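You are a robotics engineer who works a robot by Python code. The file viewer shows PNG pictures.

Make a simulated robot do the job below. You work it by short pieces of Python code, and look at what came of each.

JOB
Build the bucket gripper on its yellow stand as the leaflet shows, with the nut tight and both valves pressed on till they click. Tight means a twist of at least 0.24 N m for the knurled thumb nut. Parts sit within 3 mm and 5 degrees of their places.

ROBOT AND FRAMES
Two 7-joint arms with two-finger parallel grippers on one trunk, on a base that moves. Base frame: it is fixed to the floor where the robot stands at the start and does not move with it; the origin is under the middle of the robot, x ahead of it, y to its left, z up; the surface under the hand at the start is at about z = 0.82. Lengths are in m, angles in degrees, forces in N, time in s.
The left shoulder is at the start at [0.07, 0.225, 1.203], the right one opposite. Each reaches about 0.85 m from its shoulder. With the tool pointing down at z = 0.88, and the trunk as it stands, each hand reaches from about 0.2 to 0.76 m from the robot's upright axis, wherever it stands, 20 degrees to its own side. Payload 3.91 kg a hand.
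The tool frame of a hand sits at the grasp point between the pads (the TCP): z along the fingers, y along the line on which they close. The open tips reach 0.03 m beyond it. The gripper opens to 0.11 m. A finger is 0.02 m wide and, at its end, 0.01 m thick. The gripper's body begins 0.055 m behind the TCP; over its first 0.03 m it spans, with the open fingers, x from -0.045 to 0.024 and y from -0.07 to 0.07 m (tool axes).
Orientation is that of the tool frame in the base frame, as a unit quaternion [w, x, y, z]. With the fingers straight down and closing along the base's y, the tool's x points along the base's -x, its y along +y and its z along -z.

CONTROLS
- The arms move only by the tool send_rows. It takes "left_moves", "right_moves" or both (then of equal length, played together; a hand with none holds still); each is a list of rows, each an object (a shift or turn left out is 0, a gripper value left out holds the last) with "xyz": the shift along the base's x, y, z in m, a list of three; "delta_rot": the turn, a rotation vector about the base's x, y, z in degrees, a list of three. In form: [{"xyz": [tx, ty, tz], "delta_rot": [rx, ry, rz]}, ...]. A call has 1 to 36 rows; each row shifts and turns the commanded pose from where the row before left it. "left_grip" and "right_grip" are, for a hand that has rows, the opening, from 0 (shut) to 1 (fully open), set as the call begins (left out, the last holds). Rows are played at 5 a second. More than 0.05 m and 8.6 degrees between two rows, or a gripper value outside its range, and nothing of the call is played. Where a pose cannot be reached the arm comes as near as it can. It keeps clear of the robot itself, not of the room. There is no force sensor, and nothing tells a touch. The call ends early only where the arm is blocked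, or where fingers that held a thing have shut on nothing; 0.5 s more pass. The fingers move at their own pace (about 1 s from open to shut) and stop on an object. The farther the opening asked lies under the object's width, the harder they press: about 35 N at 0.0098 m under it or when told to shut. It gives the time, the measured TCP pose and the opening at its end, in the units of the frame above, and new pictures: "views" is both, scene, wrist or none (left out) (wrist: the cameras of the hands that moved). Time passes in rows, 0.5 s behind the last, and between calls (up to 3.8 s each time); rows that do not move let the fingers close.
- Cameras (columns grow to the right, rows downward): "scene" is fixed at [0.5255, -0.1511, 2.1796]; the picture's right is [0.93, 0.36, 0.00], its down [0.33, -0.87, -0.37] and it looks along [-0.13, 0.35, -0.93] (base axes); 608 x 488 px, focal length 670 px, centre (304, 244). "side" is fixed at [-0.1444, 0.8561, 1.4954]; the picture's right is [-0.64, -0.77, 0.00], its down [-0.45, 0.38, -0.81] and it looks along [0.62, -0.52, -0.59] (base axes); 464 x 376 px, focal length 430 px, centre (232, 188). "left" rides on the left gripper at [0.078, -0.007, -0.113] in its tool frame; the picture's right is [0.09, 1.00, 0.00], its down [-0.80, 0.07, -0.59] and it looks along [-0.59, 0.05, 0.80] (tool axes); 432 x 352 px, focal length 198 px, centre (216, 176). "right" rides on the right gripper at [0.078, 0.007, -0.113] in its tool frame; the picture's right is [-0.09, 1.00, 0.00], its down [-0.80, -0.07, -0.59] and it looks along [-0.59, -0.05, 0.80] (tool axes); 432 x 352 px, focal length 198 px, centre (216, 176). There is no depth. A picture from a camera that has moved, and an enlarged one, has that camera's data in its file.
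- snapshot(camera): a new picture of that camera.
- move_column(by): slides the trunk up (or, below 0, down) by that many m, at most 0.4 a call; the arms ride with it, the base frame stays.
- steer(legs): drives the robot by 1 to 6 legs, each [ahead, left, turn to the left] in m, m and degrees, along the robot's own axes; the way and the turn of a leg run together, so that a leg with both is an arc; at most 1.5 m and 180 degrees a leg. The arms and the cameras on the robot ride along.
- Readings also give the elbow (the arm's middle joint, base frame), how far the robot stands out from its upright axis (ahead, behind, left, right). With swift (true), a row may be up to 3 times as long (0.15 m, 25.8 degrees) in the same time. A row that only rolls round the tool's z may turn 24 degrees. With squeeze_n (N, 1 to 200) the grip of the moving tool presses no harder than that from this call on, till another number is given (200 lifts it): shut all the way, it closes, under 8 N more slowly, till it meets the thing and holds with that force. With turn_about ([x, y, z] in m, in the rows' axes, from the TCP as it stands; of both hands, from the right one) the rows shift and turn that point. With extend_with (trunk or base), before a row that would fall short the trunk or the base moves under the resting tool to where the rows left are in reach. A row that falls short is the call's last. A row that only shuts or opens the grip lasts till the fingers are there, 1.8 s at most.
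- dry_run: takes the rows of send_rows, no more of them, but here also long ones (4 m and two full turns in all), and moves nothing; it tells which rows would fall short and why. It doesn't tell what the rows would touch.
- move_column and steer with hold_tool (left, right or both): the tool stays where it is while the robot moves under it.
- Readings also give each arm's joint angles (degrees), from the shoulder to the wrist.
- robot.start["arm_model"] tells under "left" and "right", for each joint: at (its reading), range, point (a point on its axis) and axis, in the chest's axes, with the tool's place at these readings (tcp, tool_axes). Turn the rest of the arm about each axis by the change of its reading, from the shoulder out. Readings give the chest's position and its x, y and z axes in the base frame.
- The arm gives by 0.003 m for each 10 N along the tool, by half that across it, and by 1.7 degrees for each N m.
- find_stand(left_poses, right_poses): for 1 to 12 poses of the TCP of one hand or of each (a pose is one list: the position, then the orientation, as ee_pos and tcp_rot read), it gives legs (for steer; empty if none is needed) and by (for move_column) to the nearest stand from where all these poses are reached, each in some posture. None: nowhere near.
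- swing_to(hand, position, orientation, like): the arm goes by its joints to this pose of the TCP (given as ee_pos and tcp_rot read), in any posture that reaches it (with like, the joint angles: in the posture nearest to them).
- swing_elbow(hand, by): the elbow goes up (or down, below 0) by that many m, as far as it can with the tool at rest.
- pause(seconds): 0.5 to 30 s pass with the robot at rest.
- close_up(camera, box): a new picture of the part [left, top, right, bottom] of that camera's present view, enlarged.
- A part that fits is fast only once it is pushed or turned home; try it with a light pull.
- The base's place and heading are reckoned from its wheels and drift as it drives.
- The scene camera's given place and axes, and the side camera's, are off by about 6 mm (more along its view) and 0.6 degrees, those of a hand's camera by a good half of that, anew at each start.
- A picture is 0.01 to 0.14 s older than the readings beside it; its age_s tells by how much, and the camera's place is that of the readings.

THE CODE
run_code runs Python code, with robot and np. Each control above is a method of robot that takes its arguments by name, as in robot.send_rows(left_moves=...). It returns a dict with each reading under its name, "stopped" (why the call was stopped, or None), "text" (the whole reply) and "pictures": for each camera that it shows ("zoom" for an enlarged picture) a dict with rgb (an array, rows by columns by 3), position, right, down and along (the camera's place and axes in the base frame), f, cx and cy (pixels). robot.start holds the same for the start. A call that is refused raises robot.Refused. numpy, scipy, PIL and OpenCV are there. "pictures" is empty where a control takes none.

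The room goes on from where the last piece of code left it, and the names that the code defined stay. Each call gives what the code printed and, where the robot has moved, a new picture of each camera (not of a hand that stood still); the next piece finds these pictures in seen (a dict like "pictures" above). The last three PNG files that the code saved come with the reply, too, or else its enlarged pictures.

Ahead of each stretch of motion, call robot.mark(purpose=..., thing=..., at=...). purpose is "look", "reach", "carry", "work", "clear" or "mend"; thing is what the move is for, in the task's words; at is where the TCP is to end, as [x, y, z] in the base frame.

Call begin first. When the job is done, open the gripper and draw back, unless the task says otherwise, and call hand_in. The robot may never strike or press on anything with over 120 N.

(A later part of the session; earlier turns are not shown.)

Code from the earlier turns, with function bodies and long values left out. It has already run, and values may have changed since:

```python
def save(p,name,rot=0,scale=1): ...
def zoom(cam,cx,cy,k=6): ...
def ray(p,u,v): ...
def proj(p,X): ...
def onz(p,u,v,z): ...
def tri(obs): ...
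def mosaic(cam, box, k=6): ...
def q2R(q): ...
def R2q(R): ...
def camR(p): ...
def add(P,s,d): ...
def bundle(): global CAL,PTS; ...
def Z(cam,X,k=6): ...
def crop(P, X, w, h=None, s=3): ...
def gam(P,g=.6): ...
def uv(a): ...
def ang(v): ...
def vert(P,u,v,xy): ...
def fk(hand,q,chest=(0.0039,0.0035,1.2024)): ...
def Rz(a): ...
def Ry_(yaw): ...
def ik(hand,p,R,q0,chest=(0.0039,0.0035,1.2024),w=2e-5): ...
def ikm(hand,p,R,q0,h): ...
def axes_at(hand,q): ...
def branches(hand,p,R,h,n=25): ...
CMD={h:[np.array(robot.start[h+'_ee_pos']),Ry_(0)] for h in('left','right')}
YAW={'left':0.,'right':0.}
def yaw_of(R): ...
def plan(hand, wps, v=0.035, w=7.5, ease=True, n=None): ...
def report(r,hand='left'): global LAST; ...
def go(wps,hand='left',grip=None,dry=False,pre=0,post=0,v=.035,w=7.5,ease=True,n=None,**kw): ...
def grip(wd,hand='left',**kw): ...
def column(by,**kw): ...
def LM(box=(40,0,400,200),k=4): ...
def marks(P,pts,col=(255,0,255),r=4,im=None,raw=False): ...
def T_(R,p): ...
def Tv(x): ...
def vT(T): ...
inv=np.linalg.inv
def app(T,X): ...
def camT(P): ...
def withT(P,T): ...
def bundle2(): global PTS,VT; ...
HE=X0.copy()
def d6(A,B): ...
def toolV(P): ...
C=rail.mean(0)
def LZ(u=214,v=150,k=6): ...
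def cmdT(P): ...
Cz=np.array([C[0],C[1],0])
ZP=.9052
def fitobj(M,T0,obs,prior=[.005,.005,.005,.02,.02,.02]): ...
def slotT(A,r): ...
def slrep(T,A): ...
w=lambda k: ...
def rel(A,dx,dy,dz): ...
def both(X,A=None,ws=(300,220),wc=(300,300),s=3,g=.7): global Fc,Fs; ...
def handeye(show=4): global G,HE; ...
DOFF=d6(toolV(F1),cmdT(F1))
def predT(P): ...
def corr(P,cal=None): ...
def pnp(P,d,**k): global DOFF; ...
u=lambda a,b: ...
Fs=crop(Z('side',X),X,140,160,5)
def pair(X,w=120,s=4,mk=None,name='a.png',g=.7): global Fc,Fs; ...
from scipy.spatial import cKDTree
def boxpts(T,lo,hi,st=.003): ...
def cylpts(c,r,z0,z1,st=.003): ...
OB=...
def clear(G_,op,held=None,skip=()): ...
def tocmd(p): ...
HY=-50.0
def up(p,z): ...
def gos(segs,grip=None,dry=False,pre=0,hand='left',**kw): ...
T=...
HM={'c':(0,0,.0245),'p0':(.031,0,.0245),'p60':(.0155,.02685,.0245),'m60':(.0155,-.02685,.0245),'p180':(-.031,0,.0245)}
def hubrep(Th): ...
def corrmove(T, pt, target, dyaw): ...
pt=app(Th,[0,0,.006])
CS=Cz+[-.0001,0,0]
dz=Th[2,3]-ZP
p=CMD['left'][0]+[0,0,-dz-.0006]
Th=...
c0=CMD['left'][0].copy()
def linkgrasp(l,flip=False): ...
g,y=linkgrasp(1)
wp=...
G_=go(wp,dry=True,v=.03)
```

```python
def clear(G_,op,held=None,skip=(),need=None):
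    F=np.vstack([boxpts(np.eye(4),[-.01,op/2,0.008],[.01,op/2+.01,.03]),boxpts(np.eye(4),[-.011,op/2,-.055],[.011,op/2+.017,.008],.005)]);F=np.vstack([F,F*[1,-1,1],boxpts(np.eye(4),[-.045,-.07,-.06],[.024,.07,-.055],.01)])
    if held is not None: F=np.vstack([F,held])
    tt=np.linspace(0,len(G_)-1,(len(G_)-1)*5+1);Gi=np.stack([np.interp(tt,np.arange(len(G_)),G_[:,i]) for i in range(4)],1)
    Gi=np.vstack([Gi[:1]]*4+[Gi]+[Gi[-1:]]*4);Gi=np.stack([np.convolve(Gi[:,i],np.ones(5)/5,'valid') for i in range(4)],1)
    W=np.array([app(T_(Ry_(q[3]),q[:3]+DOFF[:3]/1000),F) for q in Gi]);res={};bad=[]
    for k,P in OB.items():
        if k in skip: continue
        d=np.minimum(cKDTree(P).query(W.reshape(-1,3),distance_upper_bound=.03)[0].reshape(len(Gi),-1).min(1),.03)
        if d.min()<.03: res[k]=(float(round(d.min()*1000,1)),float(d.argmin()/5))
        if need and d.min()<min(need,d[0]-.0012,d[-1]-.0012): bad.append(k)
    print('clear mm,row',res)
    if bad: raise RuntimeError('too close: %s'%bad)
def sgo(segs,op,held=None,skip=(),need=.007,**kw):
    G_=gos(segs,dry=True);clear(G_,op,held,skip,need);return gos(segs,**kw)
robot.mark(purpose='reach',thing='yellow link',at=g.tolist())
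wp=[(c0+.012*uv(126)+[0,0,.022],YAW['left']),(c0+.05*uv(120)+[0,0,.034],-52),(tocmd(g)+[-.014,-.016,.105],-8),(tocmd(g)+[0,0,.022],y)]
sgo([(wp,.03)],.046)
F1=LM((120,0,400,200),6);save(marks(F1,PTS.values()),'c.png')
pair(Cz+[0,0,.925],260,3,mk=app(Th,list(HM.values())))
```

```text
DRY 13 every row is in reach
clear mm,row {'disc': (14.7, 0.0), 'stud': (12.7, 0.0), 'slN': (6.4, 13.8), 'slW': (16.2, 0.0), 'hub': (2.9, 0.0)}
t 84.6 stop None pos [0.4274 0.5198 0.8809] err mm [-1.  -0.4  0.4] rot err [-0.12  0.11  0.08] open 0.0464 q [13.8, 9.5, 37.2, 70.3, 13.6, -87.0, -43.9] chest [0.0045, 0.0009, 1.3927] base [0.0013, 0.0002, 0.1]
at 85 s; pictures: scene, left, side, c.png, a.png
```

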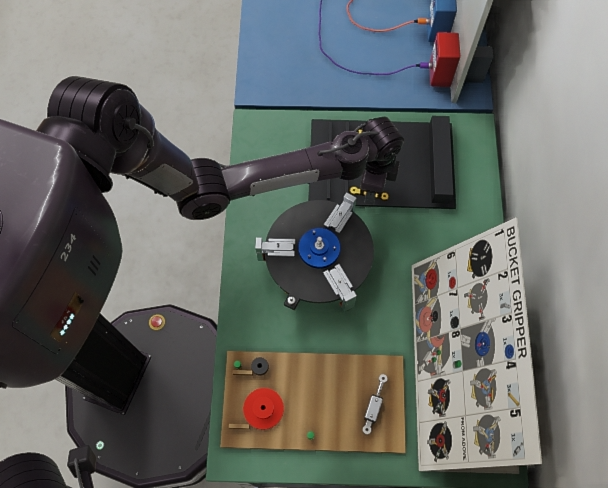

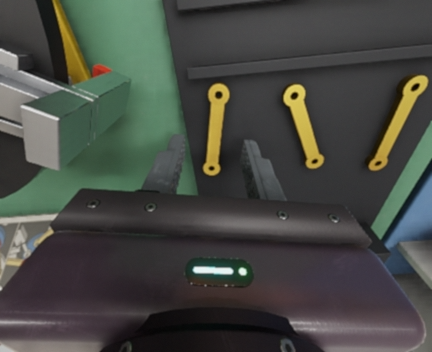

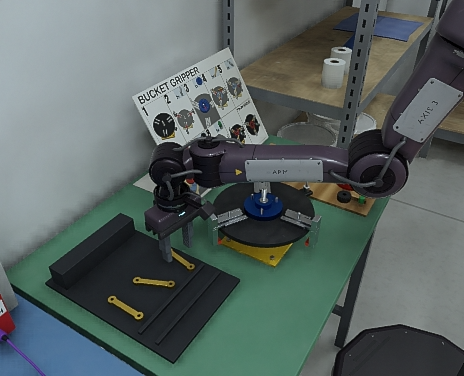

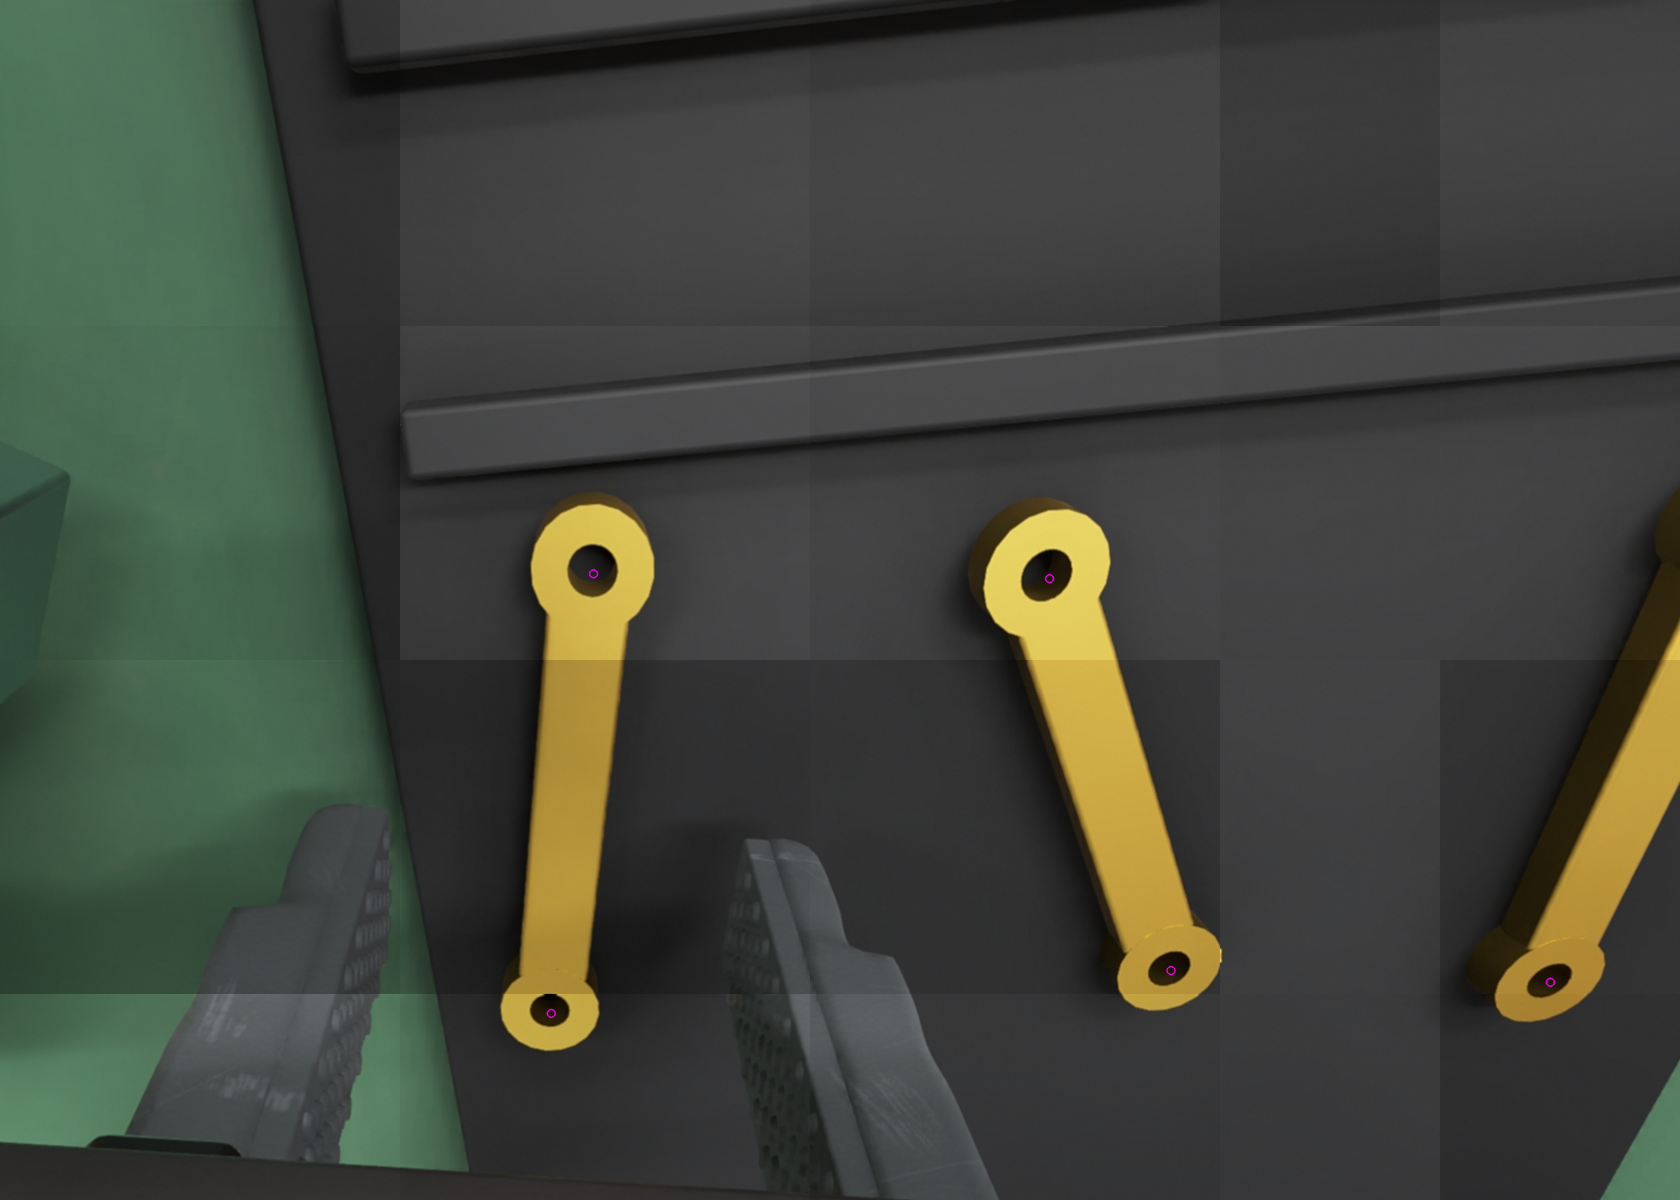

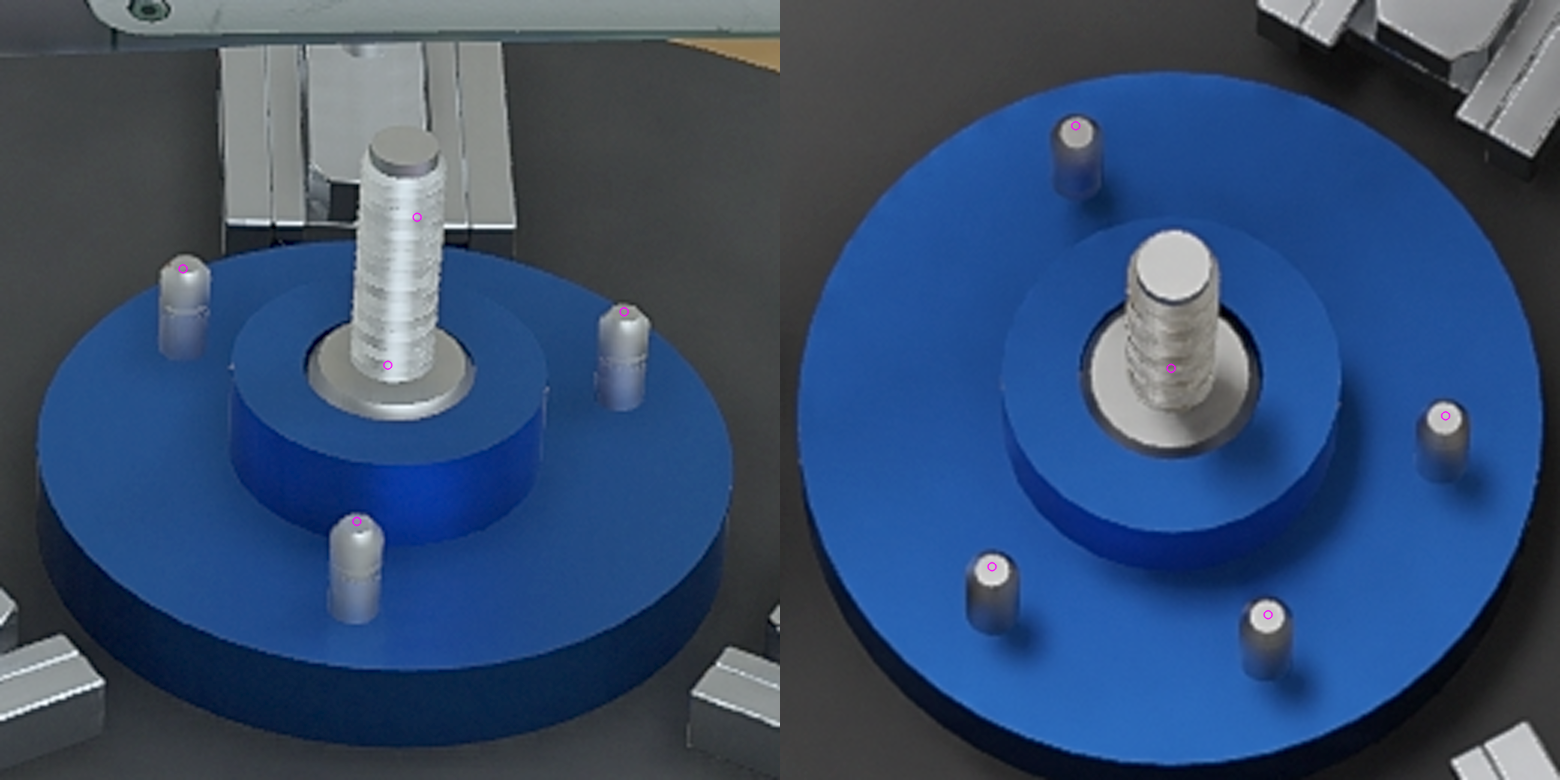

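```python
Th=fitobj(HM,T_(Rz(HY),Cz+[0,0,ZP]),[(Fs,1,dict(c=(389,367),p180=(357,522),p60=(185,263),m60=(625,313))),(Fc,1,dict(m60=(993,570),p0=(1267,617),p60=(1445,418),p180=(1077,131)))],prior=[.005,.005,.001,.001,.001,.02])
hubrep(Th)
for n,k in(('hS','p60'),('hN','p180'),('hW','m60'),('hC','p0')): PTS[n]=app(Th,HM[k])
for n in 'SNW': print(n,np.linalg.norm((PTS['h'+n]-PTS['p'+n])[:2]),ang(PTS['p'+n]-PTS['h'+n]))
print(np.linalg.norm(PTS['hC']-PTS['anchor']))
T=pnp(F1,dict(l1a=(592.5,571),l1b=(549.5,1010.5),l2a=(1046.5,575.5),l2b=(1169.5,968.5),l3b=(1549.5,980.5)))
g,y=linkgrasp(1);g=g+.006*uv(y)
robot.mark(purpose='reach',thing='yellow link',at=g.tolist())
sgo([([(tocmd(g)+[0,0,.016],y-DOFF[5]),(tocmd(g),y-DOFF[5])],.007)],.03,grip=.026)
F1=LM((120,60,400,200),6);save(marks(F1,PTS.values()),'c.png')
X=g-[0,0,.027];Fs=crop(Z('side',X),X,240,200,4);save(gam(Fs),'a.png')
```

```text
res [-0.  -1.6 -0.1  1.3 -0.   0.4  0.3 -0.3 -0.9  0.   0.4  0.   0.7  0.1 -0.1 -0.2]
hub off [-0.07  0.49 -0.52] yaw -50.23 axis [ 0.   -0.01]
S 0.06928094480935407 -61.959755290448065
N 0.06853066652510861 57.78087817855404
W 0.06788684044622253 178.20913590577106
0.10582132763392775
pnp res [-0.8 -0.2  0.3  0.3  0.9  0.3 -0.1 -0.2 -0.3 -0.2]
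tool [0.4285 0.5199 0.882 ] vis-cmd [ 0.14 -0.31  1.56 -0.19  0.06  0.02] vis-camread [ 1.98  2.08  1.01  0.21 -0.02 -0.02] vis-read [ 1.1   0.12  1.13 -0.07 -0.04 -0.06]
DRY 6 every row is in reach
clear mm,row {'disc': (19.4, 6.8), 'slN': (6.8, 0.0)}
t 86.1 stop None pos [0.4328 0.5189 0.8583] err mm [-1.6 -2.4  0.4] rot err [-0.24  0.21  0.11] open 0.0261 q [15.6, 10.0, 37.5, 64.5, 12.9, -82.9, -43.4] chest [0.0045, 0.0009, 1.3927] base [0.0013, 0.0002, 0.1]
at 86 s; pictures: scene, left, side, c.png, a.png
```

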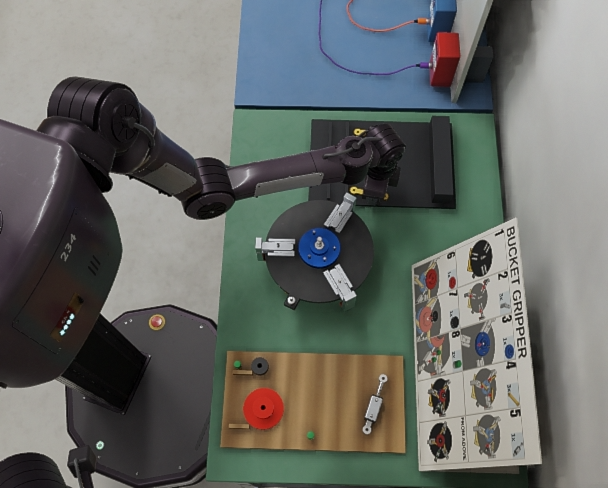

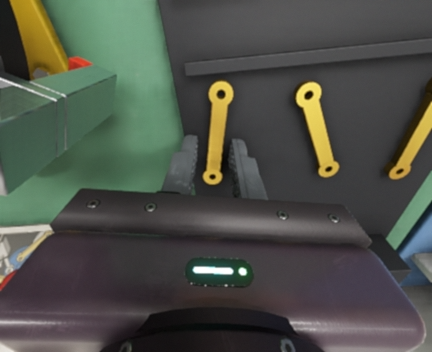

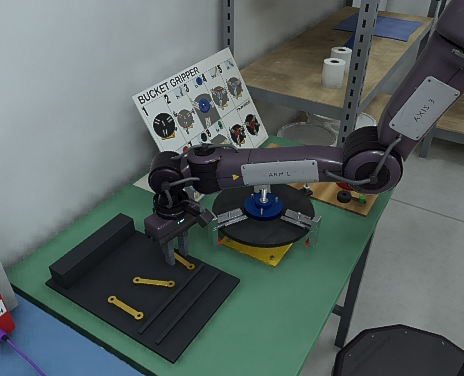

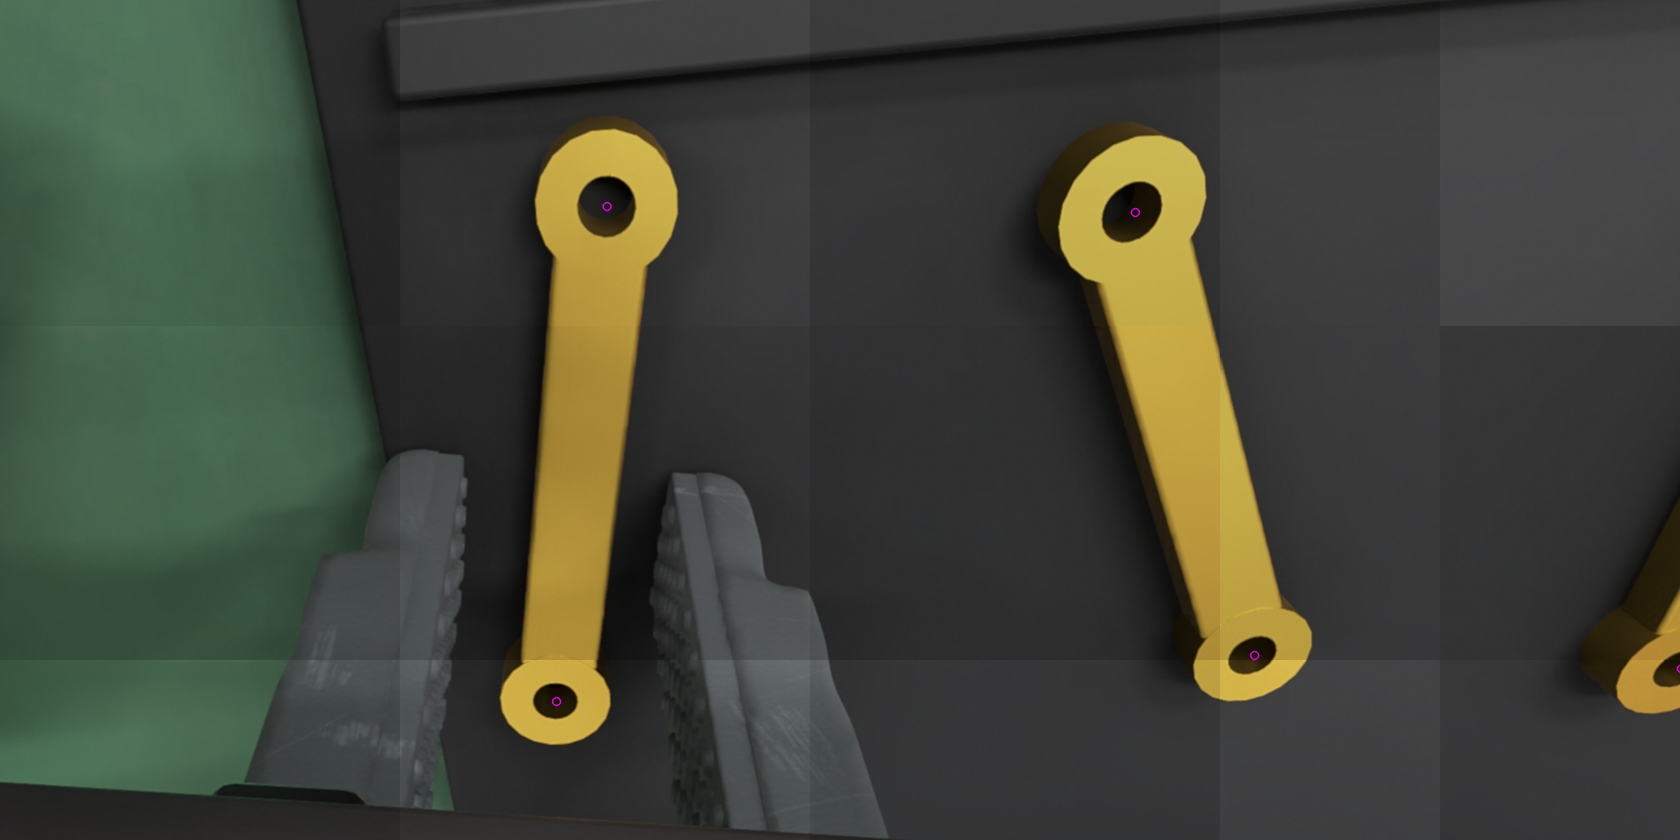

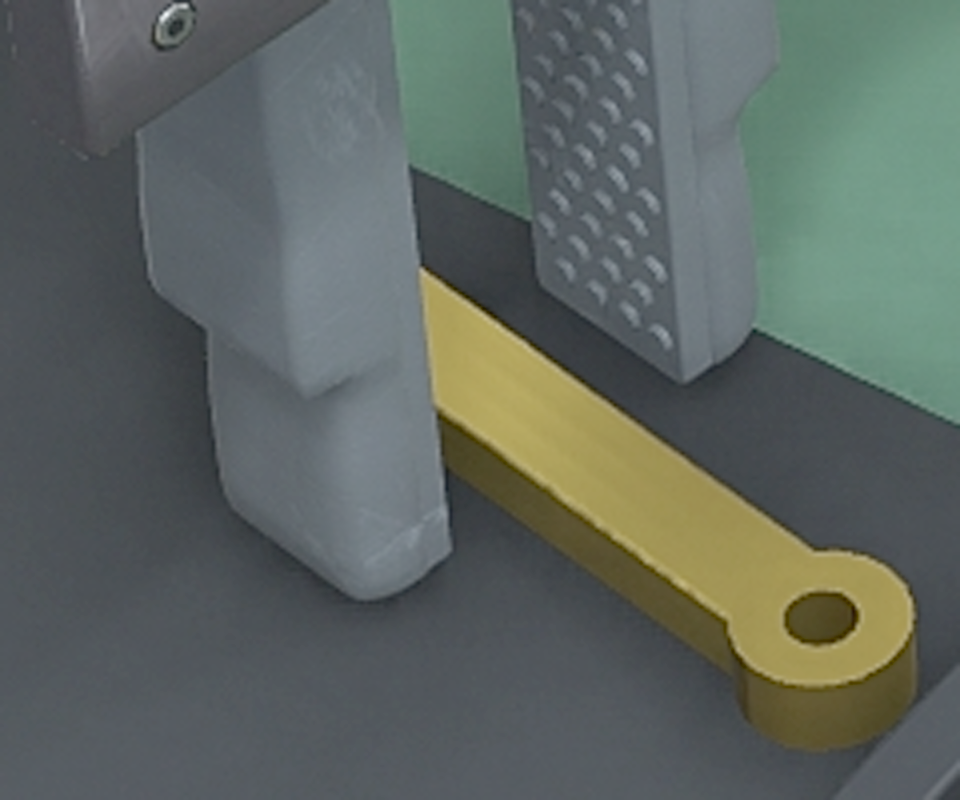

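```python
T=pnp(F1,dict(l1a=(606.5,207),l1b=(555.5,701),l2a=(1132,212),l2b=(1252,654.5)))
LZT=app(inv(T),[PTS['l1a'],PTS['l1b']]);print(LZT)
grip(0)
def linktarget(a,b,off):
    y=ang(PTS[b]-PTS[a]);return up((PTS[a]+PTS[b])/2+off*uv(y),.9645),y
t,y=linktarget('hS','pS',.0097)
c0=CMD['left'][0].copy()
heldL=boxpts(np.eye(4),[-.033,-.008,.023],[.052,.008,.031])
robot.mark(purpose='carry',thing='yellow link',at=up(t,.948).tolist())
sgo([([(c0+[.008,.004,.05],7),(c0+[.014,-.012,.118],-8),(tocmd(t)+[.006,.02,.014],y+2),(tocmd(t),y)],.028)],.01,heldL,need=.005)
PTS.pop('l1a');PTS.pop('l1b')
F1=LM((60,0,340,200),6);save(marks(F1,PTS.values()),'c.png')
pair(up((PTS['hS']+PTS['pS'])/2,.932),280,3,mk=[PTS['hS'],PTS['pS']])
```

```text
pnp res [-0.6 -0.2  0.3 -0.2  0.4  0.6  0.  -0.2]
tool [0.4344 0.5201 0.8605] vis-cmd [ 0.   -1.26  2.53 -0.25  0.16  0.03] vis-camread [ 0.45  0.87 -0.45  0.13 -0.01 -0.03] vis-read [ 1.62  1.16  2.17 -0.   -0.05 -0.07]
[[ 0.0442  0.001   0.0243]
 [-0.0248  0.001   0.024 ]]
t 86.9 stop None pos [0.4326 0.5188 0.8586] err mm [-1.8 -2.5  0.7] rot err [ 0.02 -0.23  0.11] open 0.0099 q [15.4, 9.7, 37.7, 65.0, 12.8, -82.7, -43.5] chest [0.0045, 0.0009, 1.3927] base [0.0013, 0.0002, 0.1]
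DRY 15 every row is in reach
clear mm,row {'disc': (19.0, 0.0), 'stud': (12.3, 15.8), 'slN': (9.5, 0.0), 'slS': (3.6, 15.8), 'hub': (3.9, 15.8)}
t 90.8 stop None pos [0.4245 0.2951 0.9645] err mm [-0.6 -1.6  2.5] rot err [0.   0.   0.21] open 0.0099 q [-2.8, -2.4, 13.9, 106.2, -7.3, -102.8, -68.6] chest [0.0035, -0.0012, 1.3932] base [0.0013, 0.0002, 0.1]
at 91 s; pictures: scene, left, side, c.png, a.png
```

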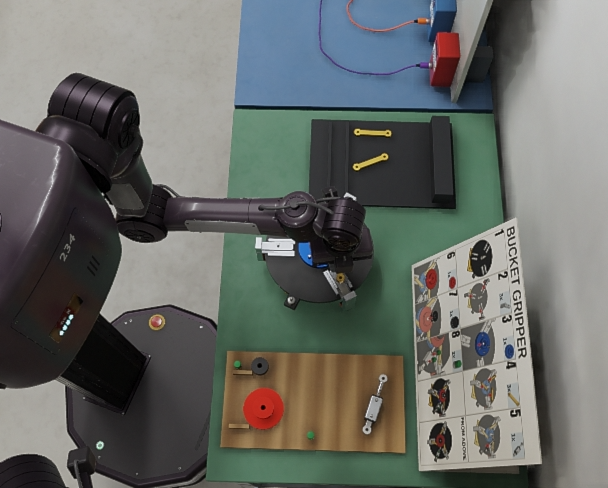

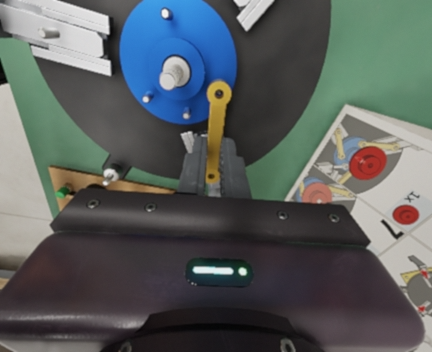

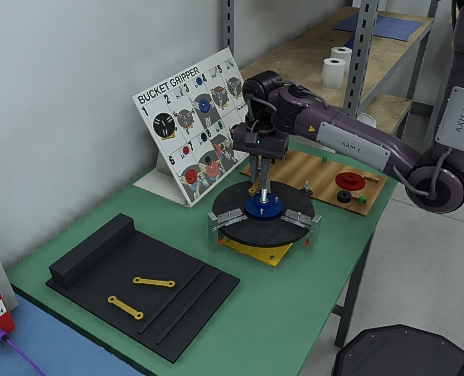

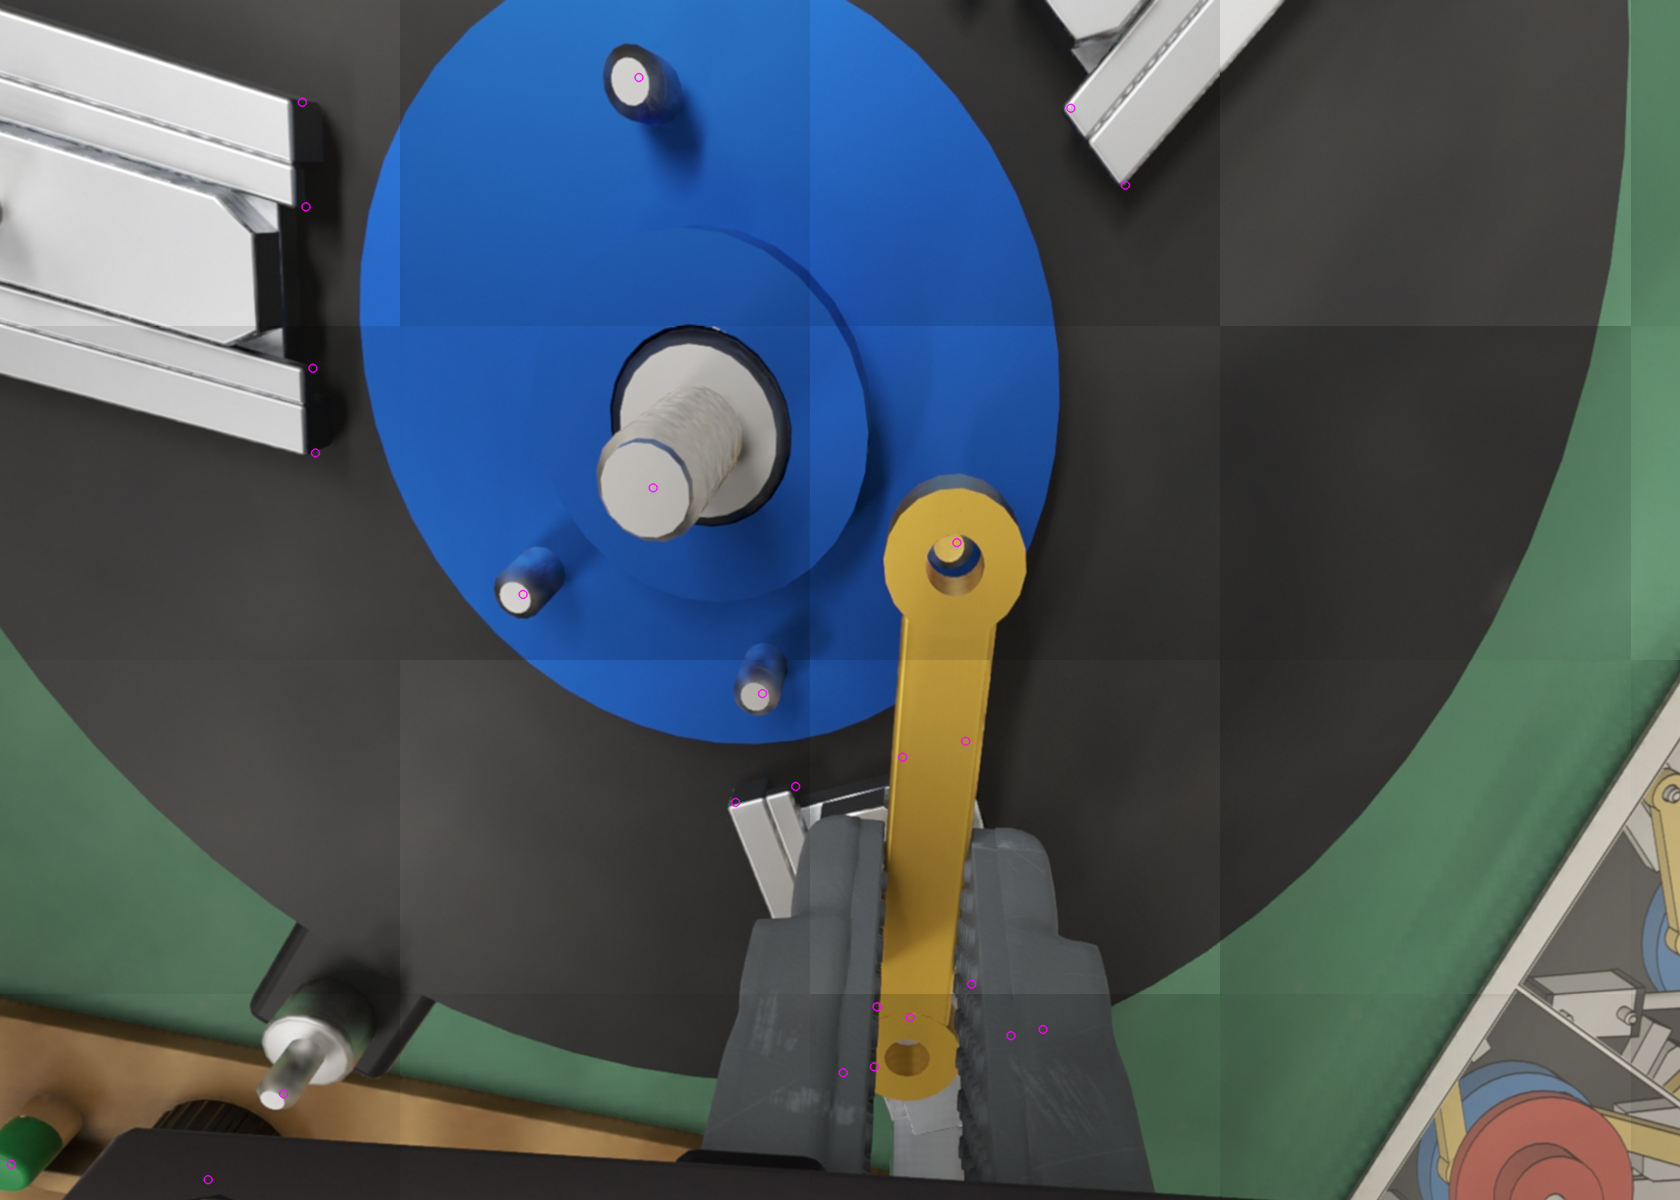

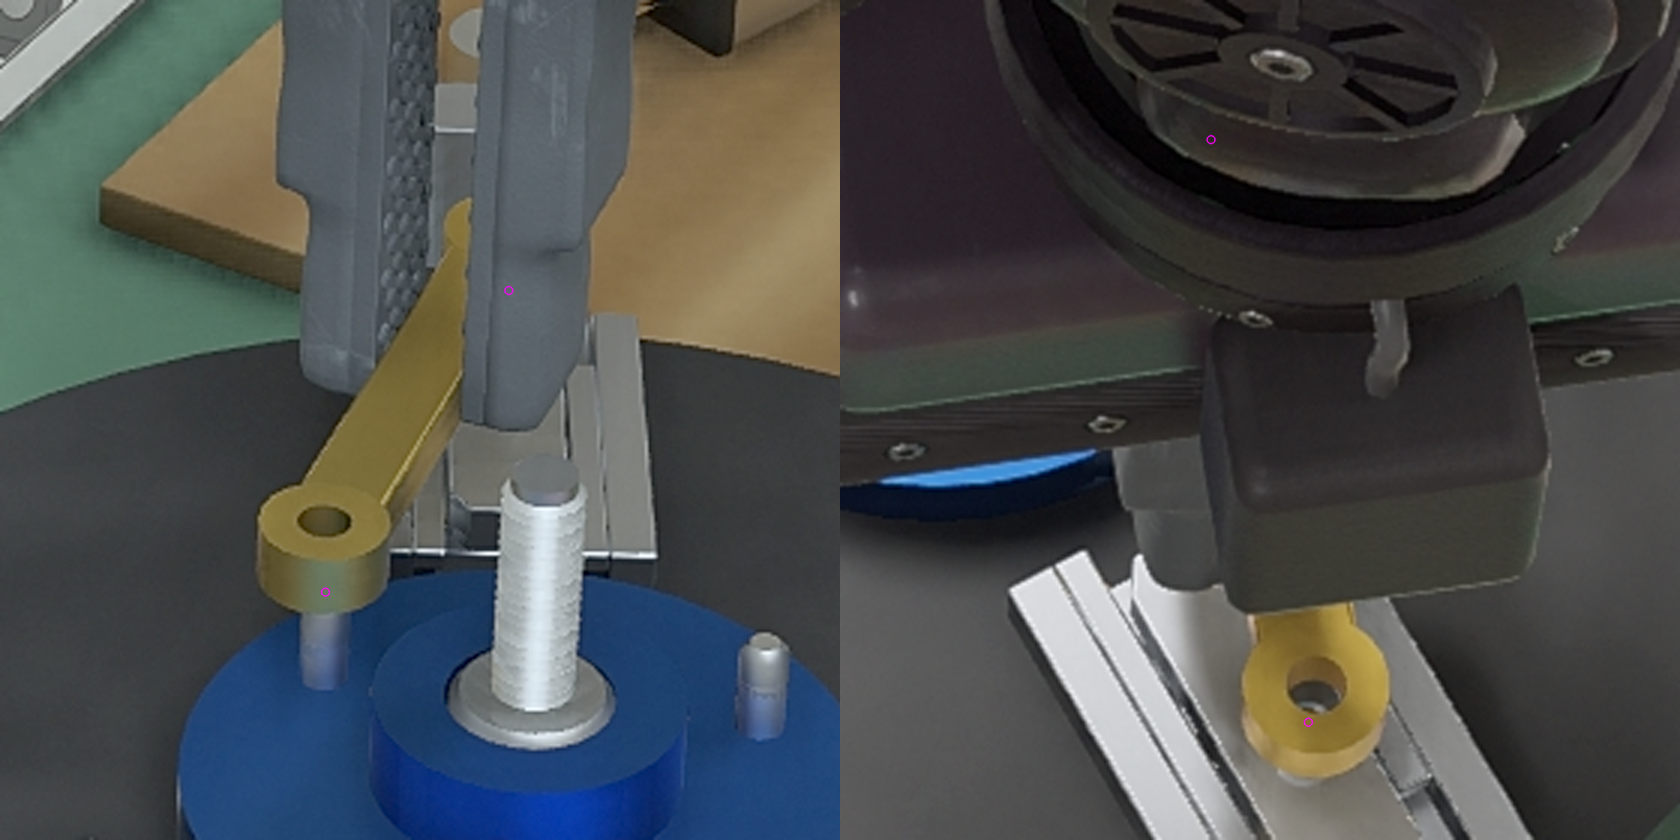

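```python
T=pnp(F1,dict(stud=(646,491),hN=(630,81),hW=(515,597),hC=(755,696),hS=(949,548),anchor=(272,1099),Wp_io=(292,100),Wp_li=(296,207),Wm_li=(303,368),Wm_io=(305,455),Nb_li=(1064,106),Nb_io=(1120,185),Sa_io=(728,807),Sa_li=(789,791)))
def holes(P,uvs,zt):
    # points at a known tool z, from the hand camera
    Q=withT(P,HE);return app(toolV(P),[onz(Q,u,v,z) for (u,v),z in zip(uvs,zt)])
def linkerr(H,a,b):
    y=ang(PTS[b]-PTS[a]);print('near',(Rz(-y)@(H[0]-PTS[a])*1000).round(2),'far',(Rz(-y)@(H[1]-PTS[b])*1000).round(2),'len',np.linalg.norm(H[1]-H[0]).round(4),'dyaw',(ang(H[1]-H[0])-y).round(2))
H=holes(F1,[(955,565),(906.5,1058)],LZT[:,2]);linkerr(H,'hS','pS')
a=tri([(corr(F1),955,565),(corr(Fs),324,521)]);b=tri([(corr(F1),906.5,1058),(corr(Fc),1316.5,685)]);print(a[1],b[1]);linkerr([a[0],b[0]],'hS','pS')
```

```text
pnp res [-1.8 -0.3  0.2 -3.5 -0.8  0.1  0.5  1.   1.7 -2.2  1.7 -0.5 -0.7  1.5 -0.8 -0.3 -0.6  1.1  0.1 -0.7  1.1  3.8 -0.1  2.2  0.7 -1.   0.1 -1. ]
tool [0.4253 0.2963 0.9645] vis-cmd [ 0.23 -0.4   2.54  0.02 -0.07  0.28] vis-camread [ 2.53  0.27 -1.61  0.14 -0.18 -0.  ] vis-read [ 0.82  1.18  0.01  0.02 -0.07  0.07]
near [-0.54  0.22 11.04] far [-1.13  0.38 10.84] len 0.0687 dyaw 0.14
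[np.float64(6.494601587526865e-05), np.float64(6.494601587515788e-05)] [np.float64(6.367961017826603e-05), np.float64(6.367961017820229e-05)]
near [-0.57  0.28 11.05] far [-0.69  0.47 10.26] len 0.0692 dyaw 0.16
at 91 s; pictures: none, as the robot has not moved
```

```python
def linkdown(H,a,b,top=.9251,v=.003):
    m=(H[0]+H[1])/2;p,y=corrmove(T,m,up((PTS[a]+PTS[b])/2,m[2]),ang(PTS[b]-PTS[a])-ang(H[1]-H[0]))
    go([(p+[0,0,-.0012],y),(p+[0,0,top-m[2]],y)],v=v,w=1)
linkdown([a[0],b[0]],'hS','pS')
F1=LM((130,40,280,200),6);save(F1,'c.png')
pair(up((PTS['hS']+PTS['pS'])/2,.925),280,2,mk=[PTS['hS'],PTS['pS']])
```

```text
t 92.6 stop None pos [0.4239 0.2961 0.9491] err mm [-1.1  0.2  2.1] rot err [0.   0.   0.02] open 0.0099 q [-3.3, -2.3, 14.0, 104.3, -7.6, -100.5, -68.8] chest [0.0035, -0.0013, 1.3932] base [0.0013, 0.0002, 0.1]
at 93 s; pictures: scene, left, side, c.png, a.png
```

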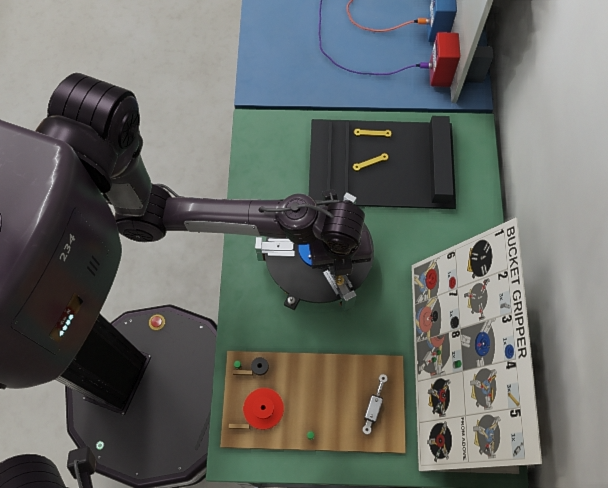

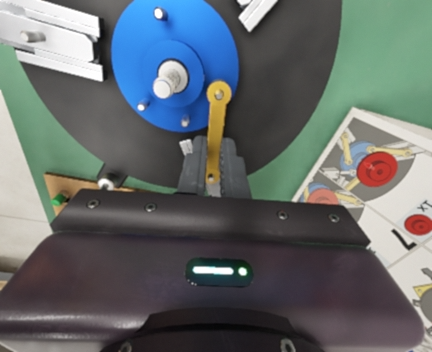

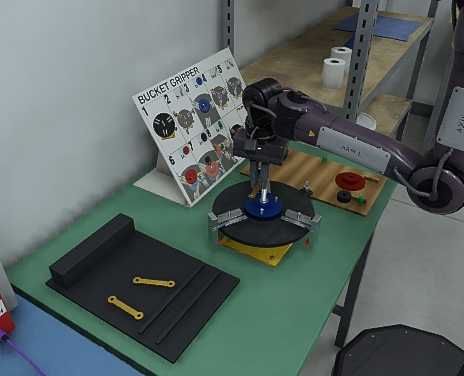

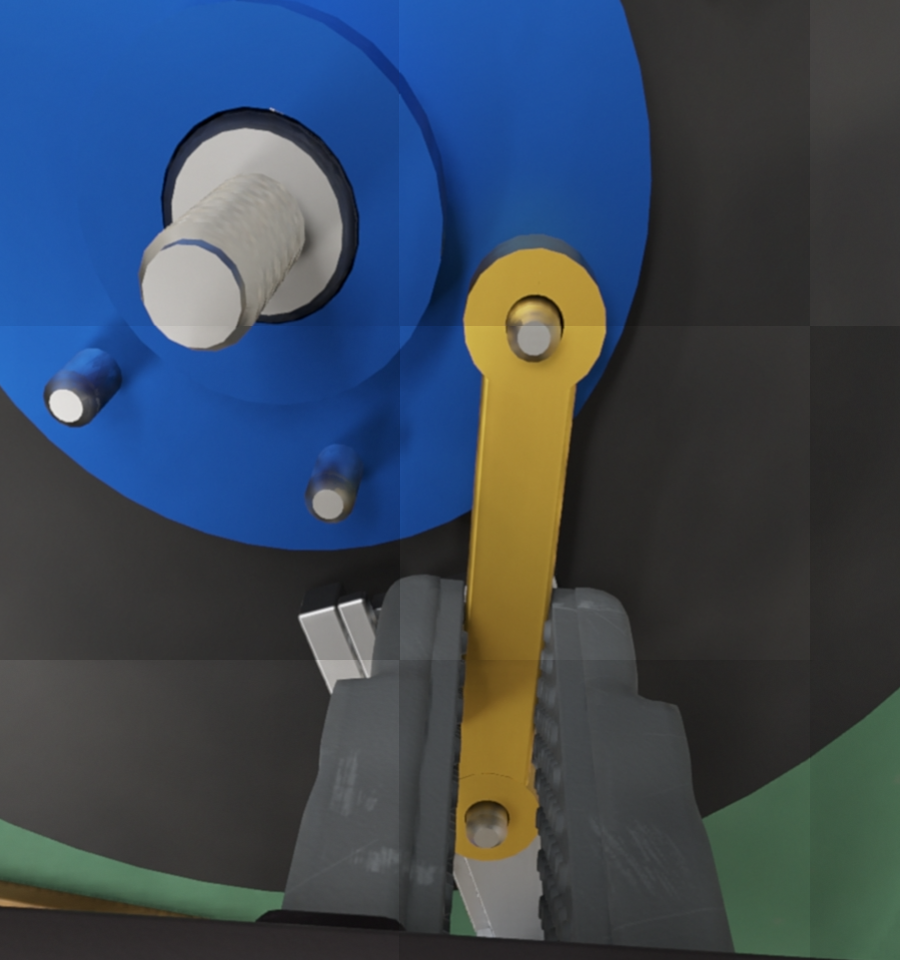

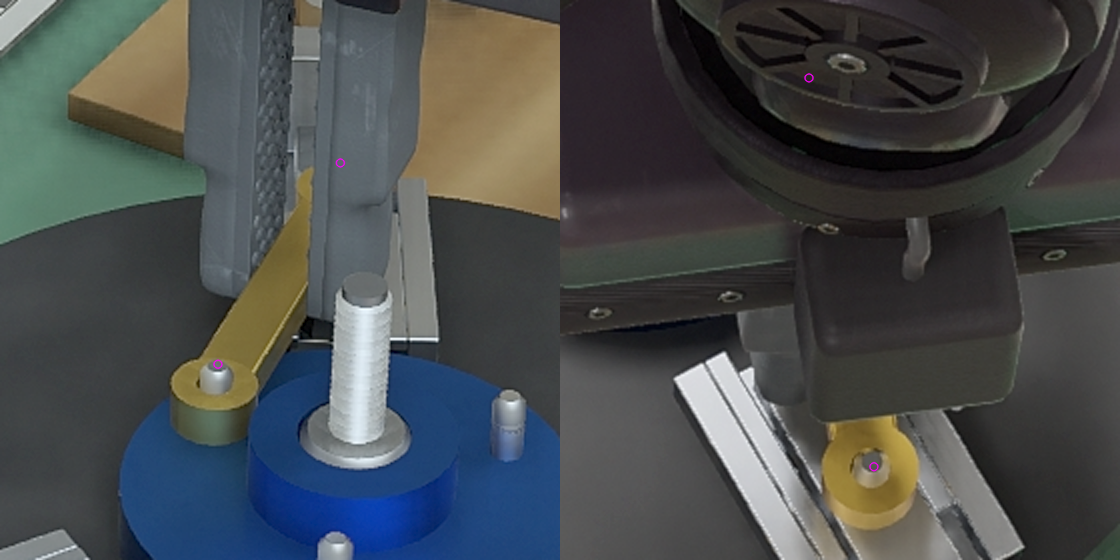

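```python
def dryseq(wps):
    P=np.array([list(CMD['left'][0])+[YAW['left']]]+[list(p)+[y] for p,y in wps]);D=np.diff(P,axis=0)
    return robot.dry_run(left_moves=[{'xyz':x[:3].tolist(),'delta_rot':[0,0,float(x[3])]} for x in D])['text']
mN=up((PTS['hN']+PTS['pN'])/2,.948);mW=up((PTS['hW']+PTS['pW'])/2,.948)
g2=linkgrasp(2)[0];g3=linkgrasp(3)[0];c0=CMD['left'][0].copy()
def trip(g,yg,m,ym,y0,mid=.5):
    return [(up(g*.75+m*.25,.965),y0+(yg-y0)*mid),(up(g,.89),yg),(g,yg),(up(g,.89),yg),(up(g*.75+m*.25,.965),ym+(yg-ym)*mid),(up(m,.97),ym),(m,ym),(up(m,.97),ym)]
for yg,ym in((42.4,57.8),(-137.6,-122.2),(42.4,-122.2)):
    s=[(up(c0,.975),-62)]+trip(g2,yg,mN,ym,-62)
    print('N',yg,ym,dryseq(s))
    for yg3,ym3 in((17.1,-1.8),(-162.9,-181.8),(197.1,178.2),(17.1,178.2)):
        if abs(yg3-ym)<200: print('   W',yg3,ym3,dryseq(s+trip(g3,yg3,mW,ym3,ym))[:130])
```

```text
N 42.4 57.8 left hand would fall short: row 6, 7, 8, 9 (row 6: the arm would meet the robot's body; short by 0.023 m and 2.0 degrees; another posture of the arm reaches the last pose; with extend_with the robot looks for a place from which the rows are in reach)
   W 17.1 -1.8 left hand would fall short: row 6, 7, 8, 9, 10, 15, 17 (row 6: the arm would meet the robot's body; short by 0.023 m and 2.0 degre
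   W 197.1 178.2 left hand would fall short: row 6, 7, 8, 9, 10, 11, 12, 13, 14, 15, 16, 17 (row 6: the arm would meet the robot's body; short by 0
   W 17.1 178.2 left hand would fall short: row 6, 7, 8, 9, 10, 14, 15, 16, 17 (row 6: the arm would meet the robot's body; short by 0.023 m and 2
N -137.6 -122.2 every row is in reach
   W 17.1 -1.8 left hand would fall short: row 15, 17 (row 15: the arm would meet the robot's body; short by 0.035 m and 1.0 degrees; another pos
   W -162.9 -181.8 every row is in reach
   W 17.1 178.2 left hand would fall short: row 14, 15, 16, 17 (row 14: the arm would meet the robot's body; short by 0.032 m and 21.0 degrees; an
N 42.4 -122.2 every row is in reach
   W 17.1 -1.8 left hand would fall short: row 15, 17 (row 15: the arm would meet the robot's body; short by 0.035 m and 1.0 degrees; another pos
   W -162.9 -181.8 left hand would fall short: row 15, 16, 17 (row 15: the arm would meet the robot's body; short by 0.145 m and 5.0 degrees; another
   W 17.1 178.2 left hand would fall short: row 14, 15, 16, 17 (row 14: the arm would meet the robot's body; short by 0.024 m and 16.0 degrees; an
at 93 s; pictures: scene, side
```

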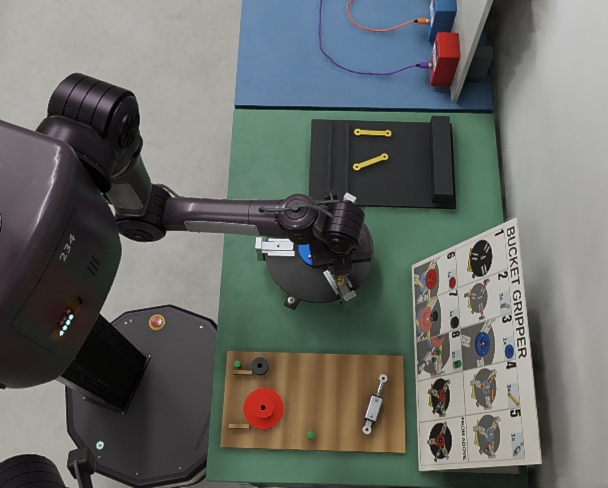

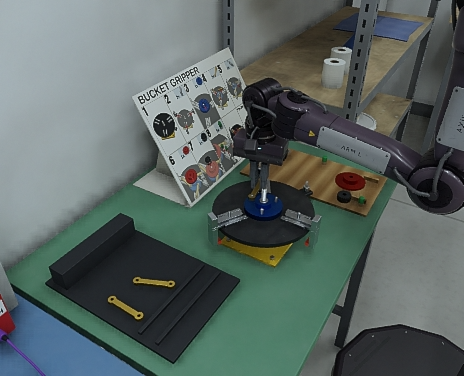

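```python
def addlink(n):
    OB['l'+n]=boxpts(T_(Rz(ang(PTS['p'+n]-PTS['h'+n])),up(PTS['h'+n],.917)),[0,-.005,0],[.069,.005,.008])
addlink('S')
robot.mark(purpose='clear',thing='yellow link',at=(c0+[0,0,.03]).tolist())
grip(.024)
g,y=linkgrasp(2,True);y-=360
gc=g-[.0004,-.0004,.0018]
robot.mark(purpose='reach',thing='second yellow link',at=g.tolist())
sgo([([(c0+[-.001,.004,.026],-62),([.415,.5,.968],-112),(gc+[0,0,.025],y)],.032),([(gc,y)],.012)],.024)
F1=LM((0,40,280,200),6);save(marks(F1,PTS.values()),'c.png')
```

```text
t 93.4 stop None pos [0.4243 0.2947 0.9481] err mm [-0.7 -1.2  1.1] rot err [ 0.1  -0.06  0.02] open 0.0238 q [-3.2, -2.2, 13.8, 104.1, -7.5, -100.5, -68.6] chest [0.0034, -0.0011, 1.3932] base [0.0013, 0.0002, 0.1]
DRY 18 every row is in reach
clear mm,row {'disc': (14.1, 0.0), 'stud': (14.1, 2.8), 'slN': (10.1, 7.6), 'slS': (2.3, 0.0), 'hub': (4.1, 0.0), 'lS': (6.8, 0.8)}
t 97.5 stop None pos [0.3984 0.5939 0.8589] err mm [-1.4  0.1  1.2] rot err [0.   0.   0.08] open 0.0238 q [13.8, 24.8, 43.6, 52.2, -35.7, -77.0, -151.0] chest [0.0041, 0.0019, 1.3937] base [0.0013, 0.0002, 0.1]
at 97 s; pictures: scene, left, side, c.png
```

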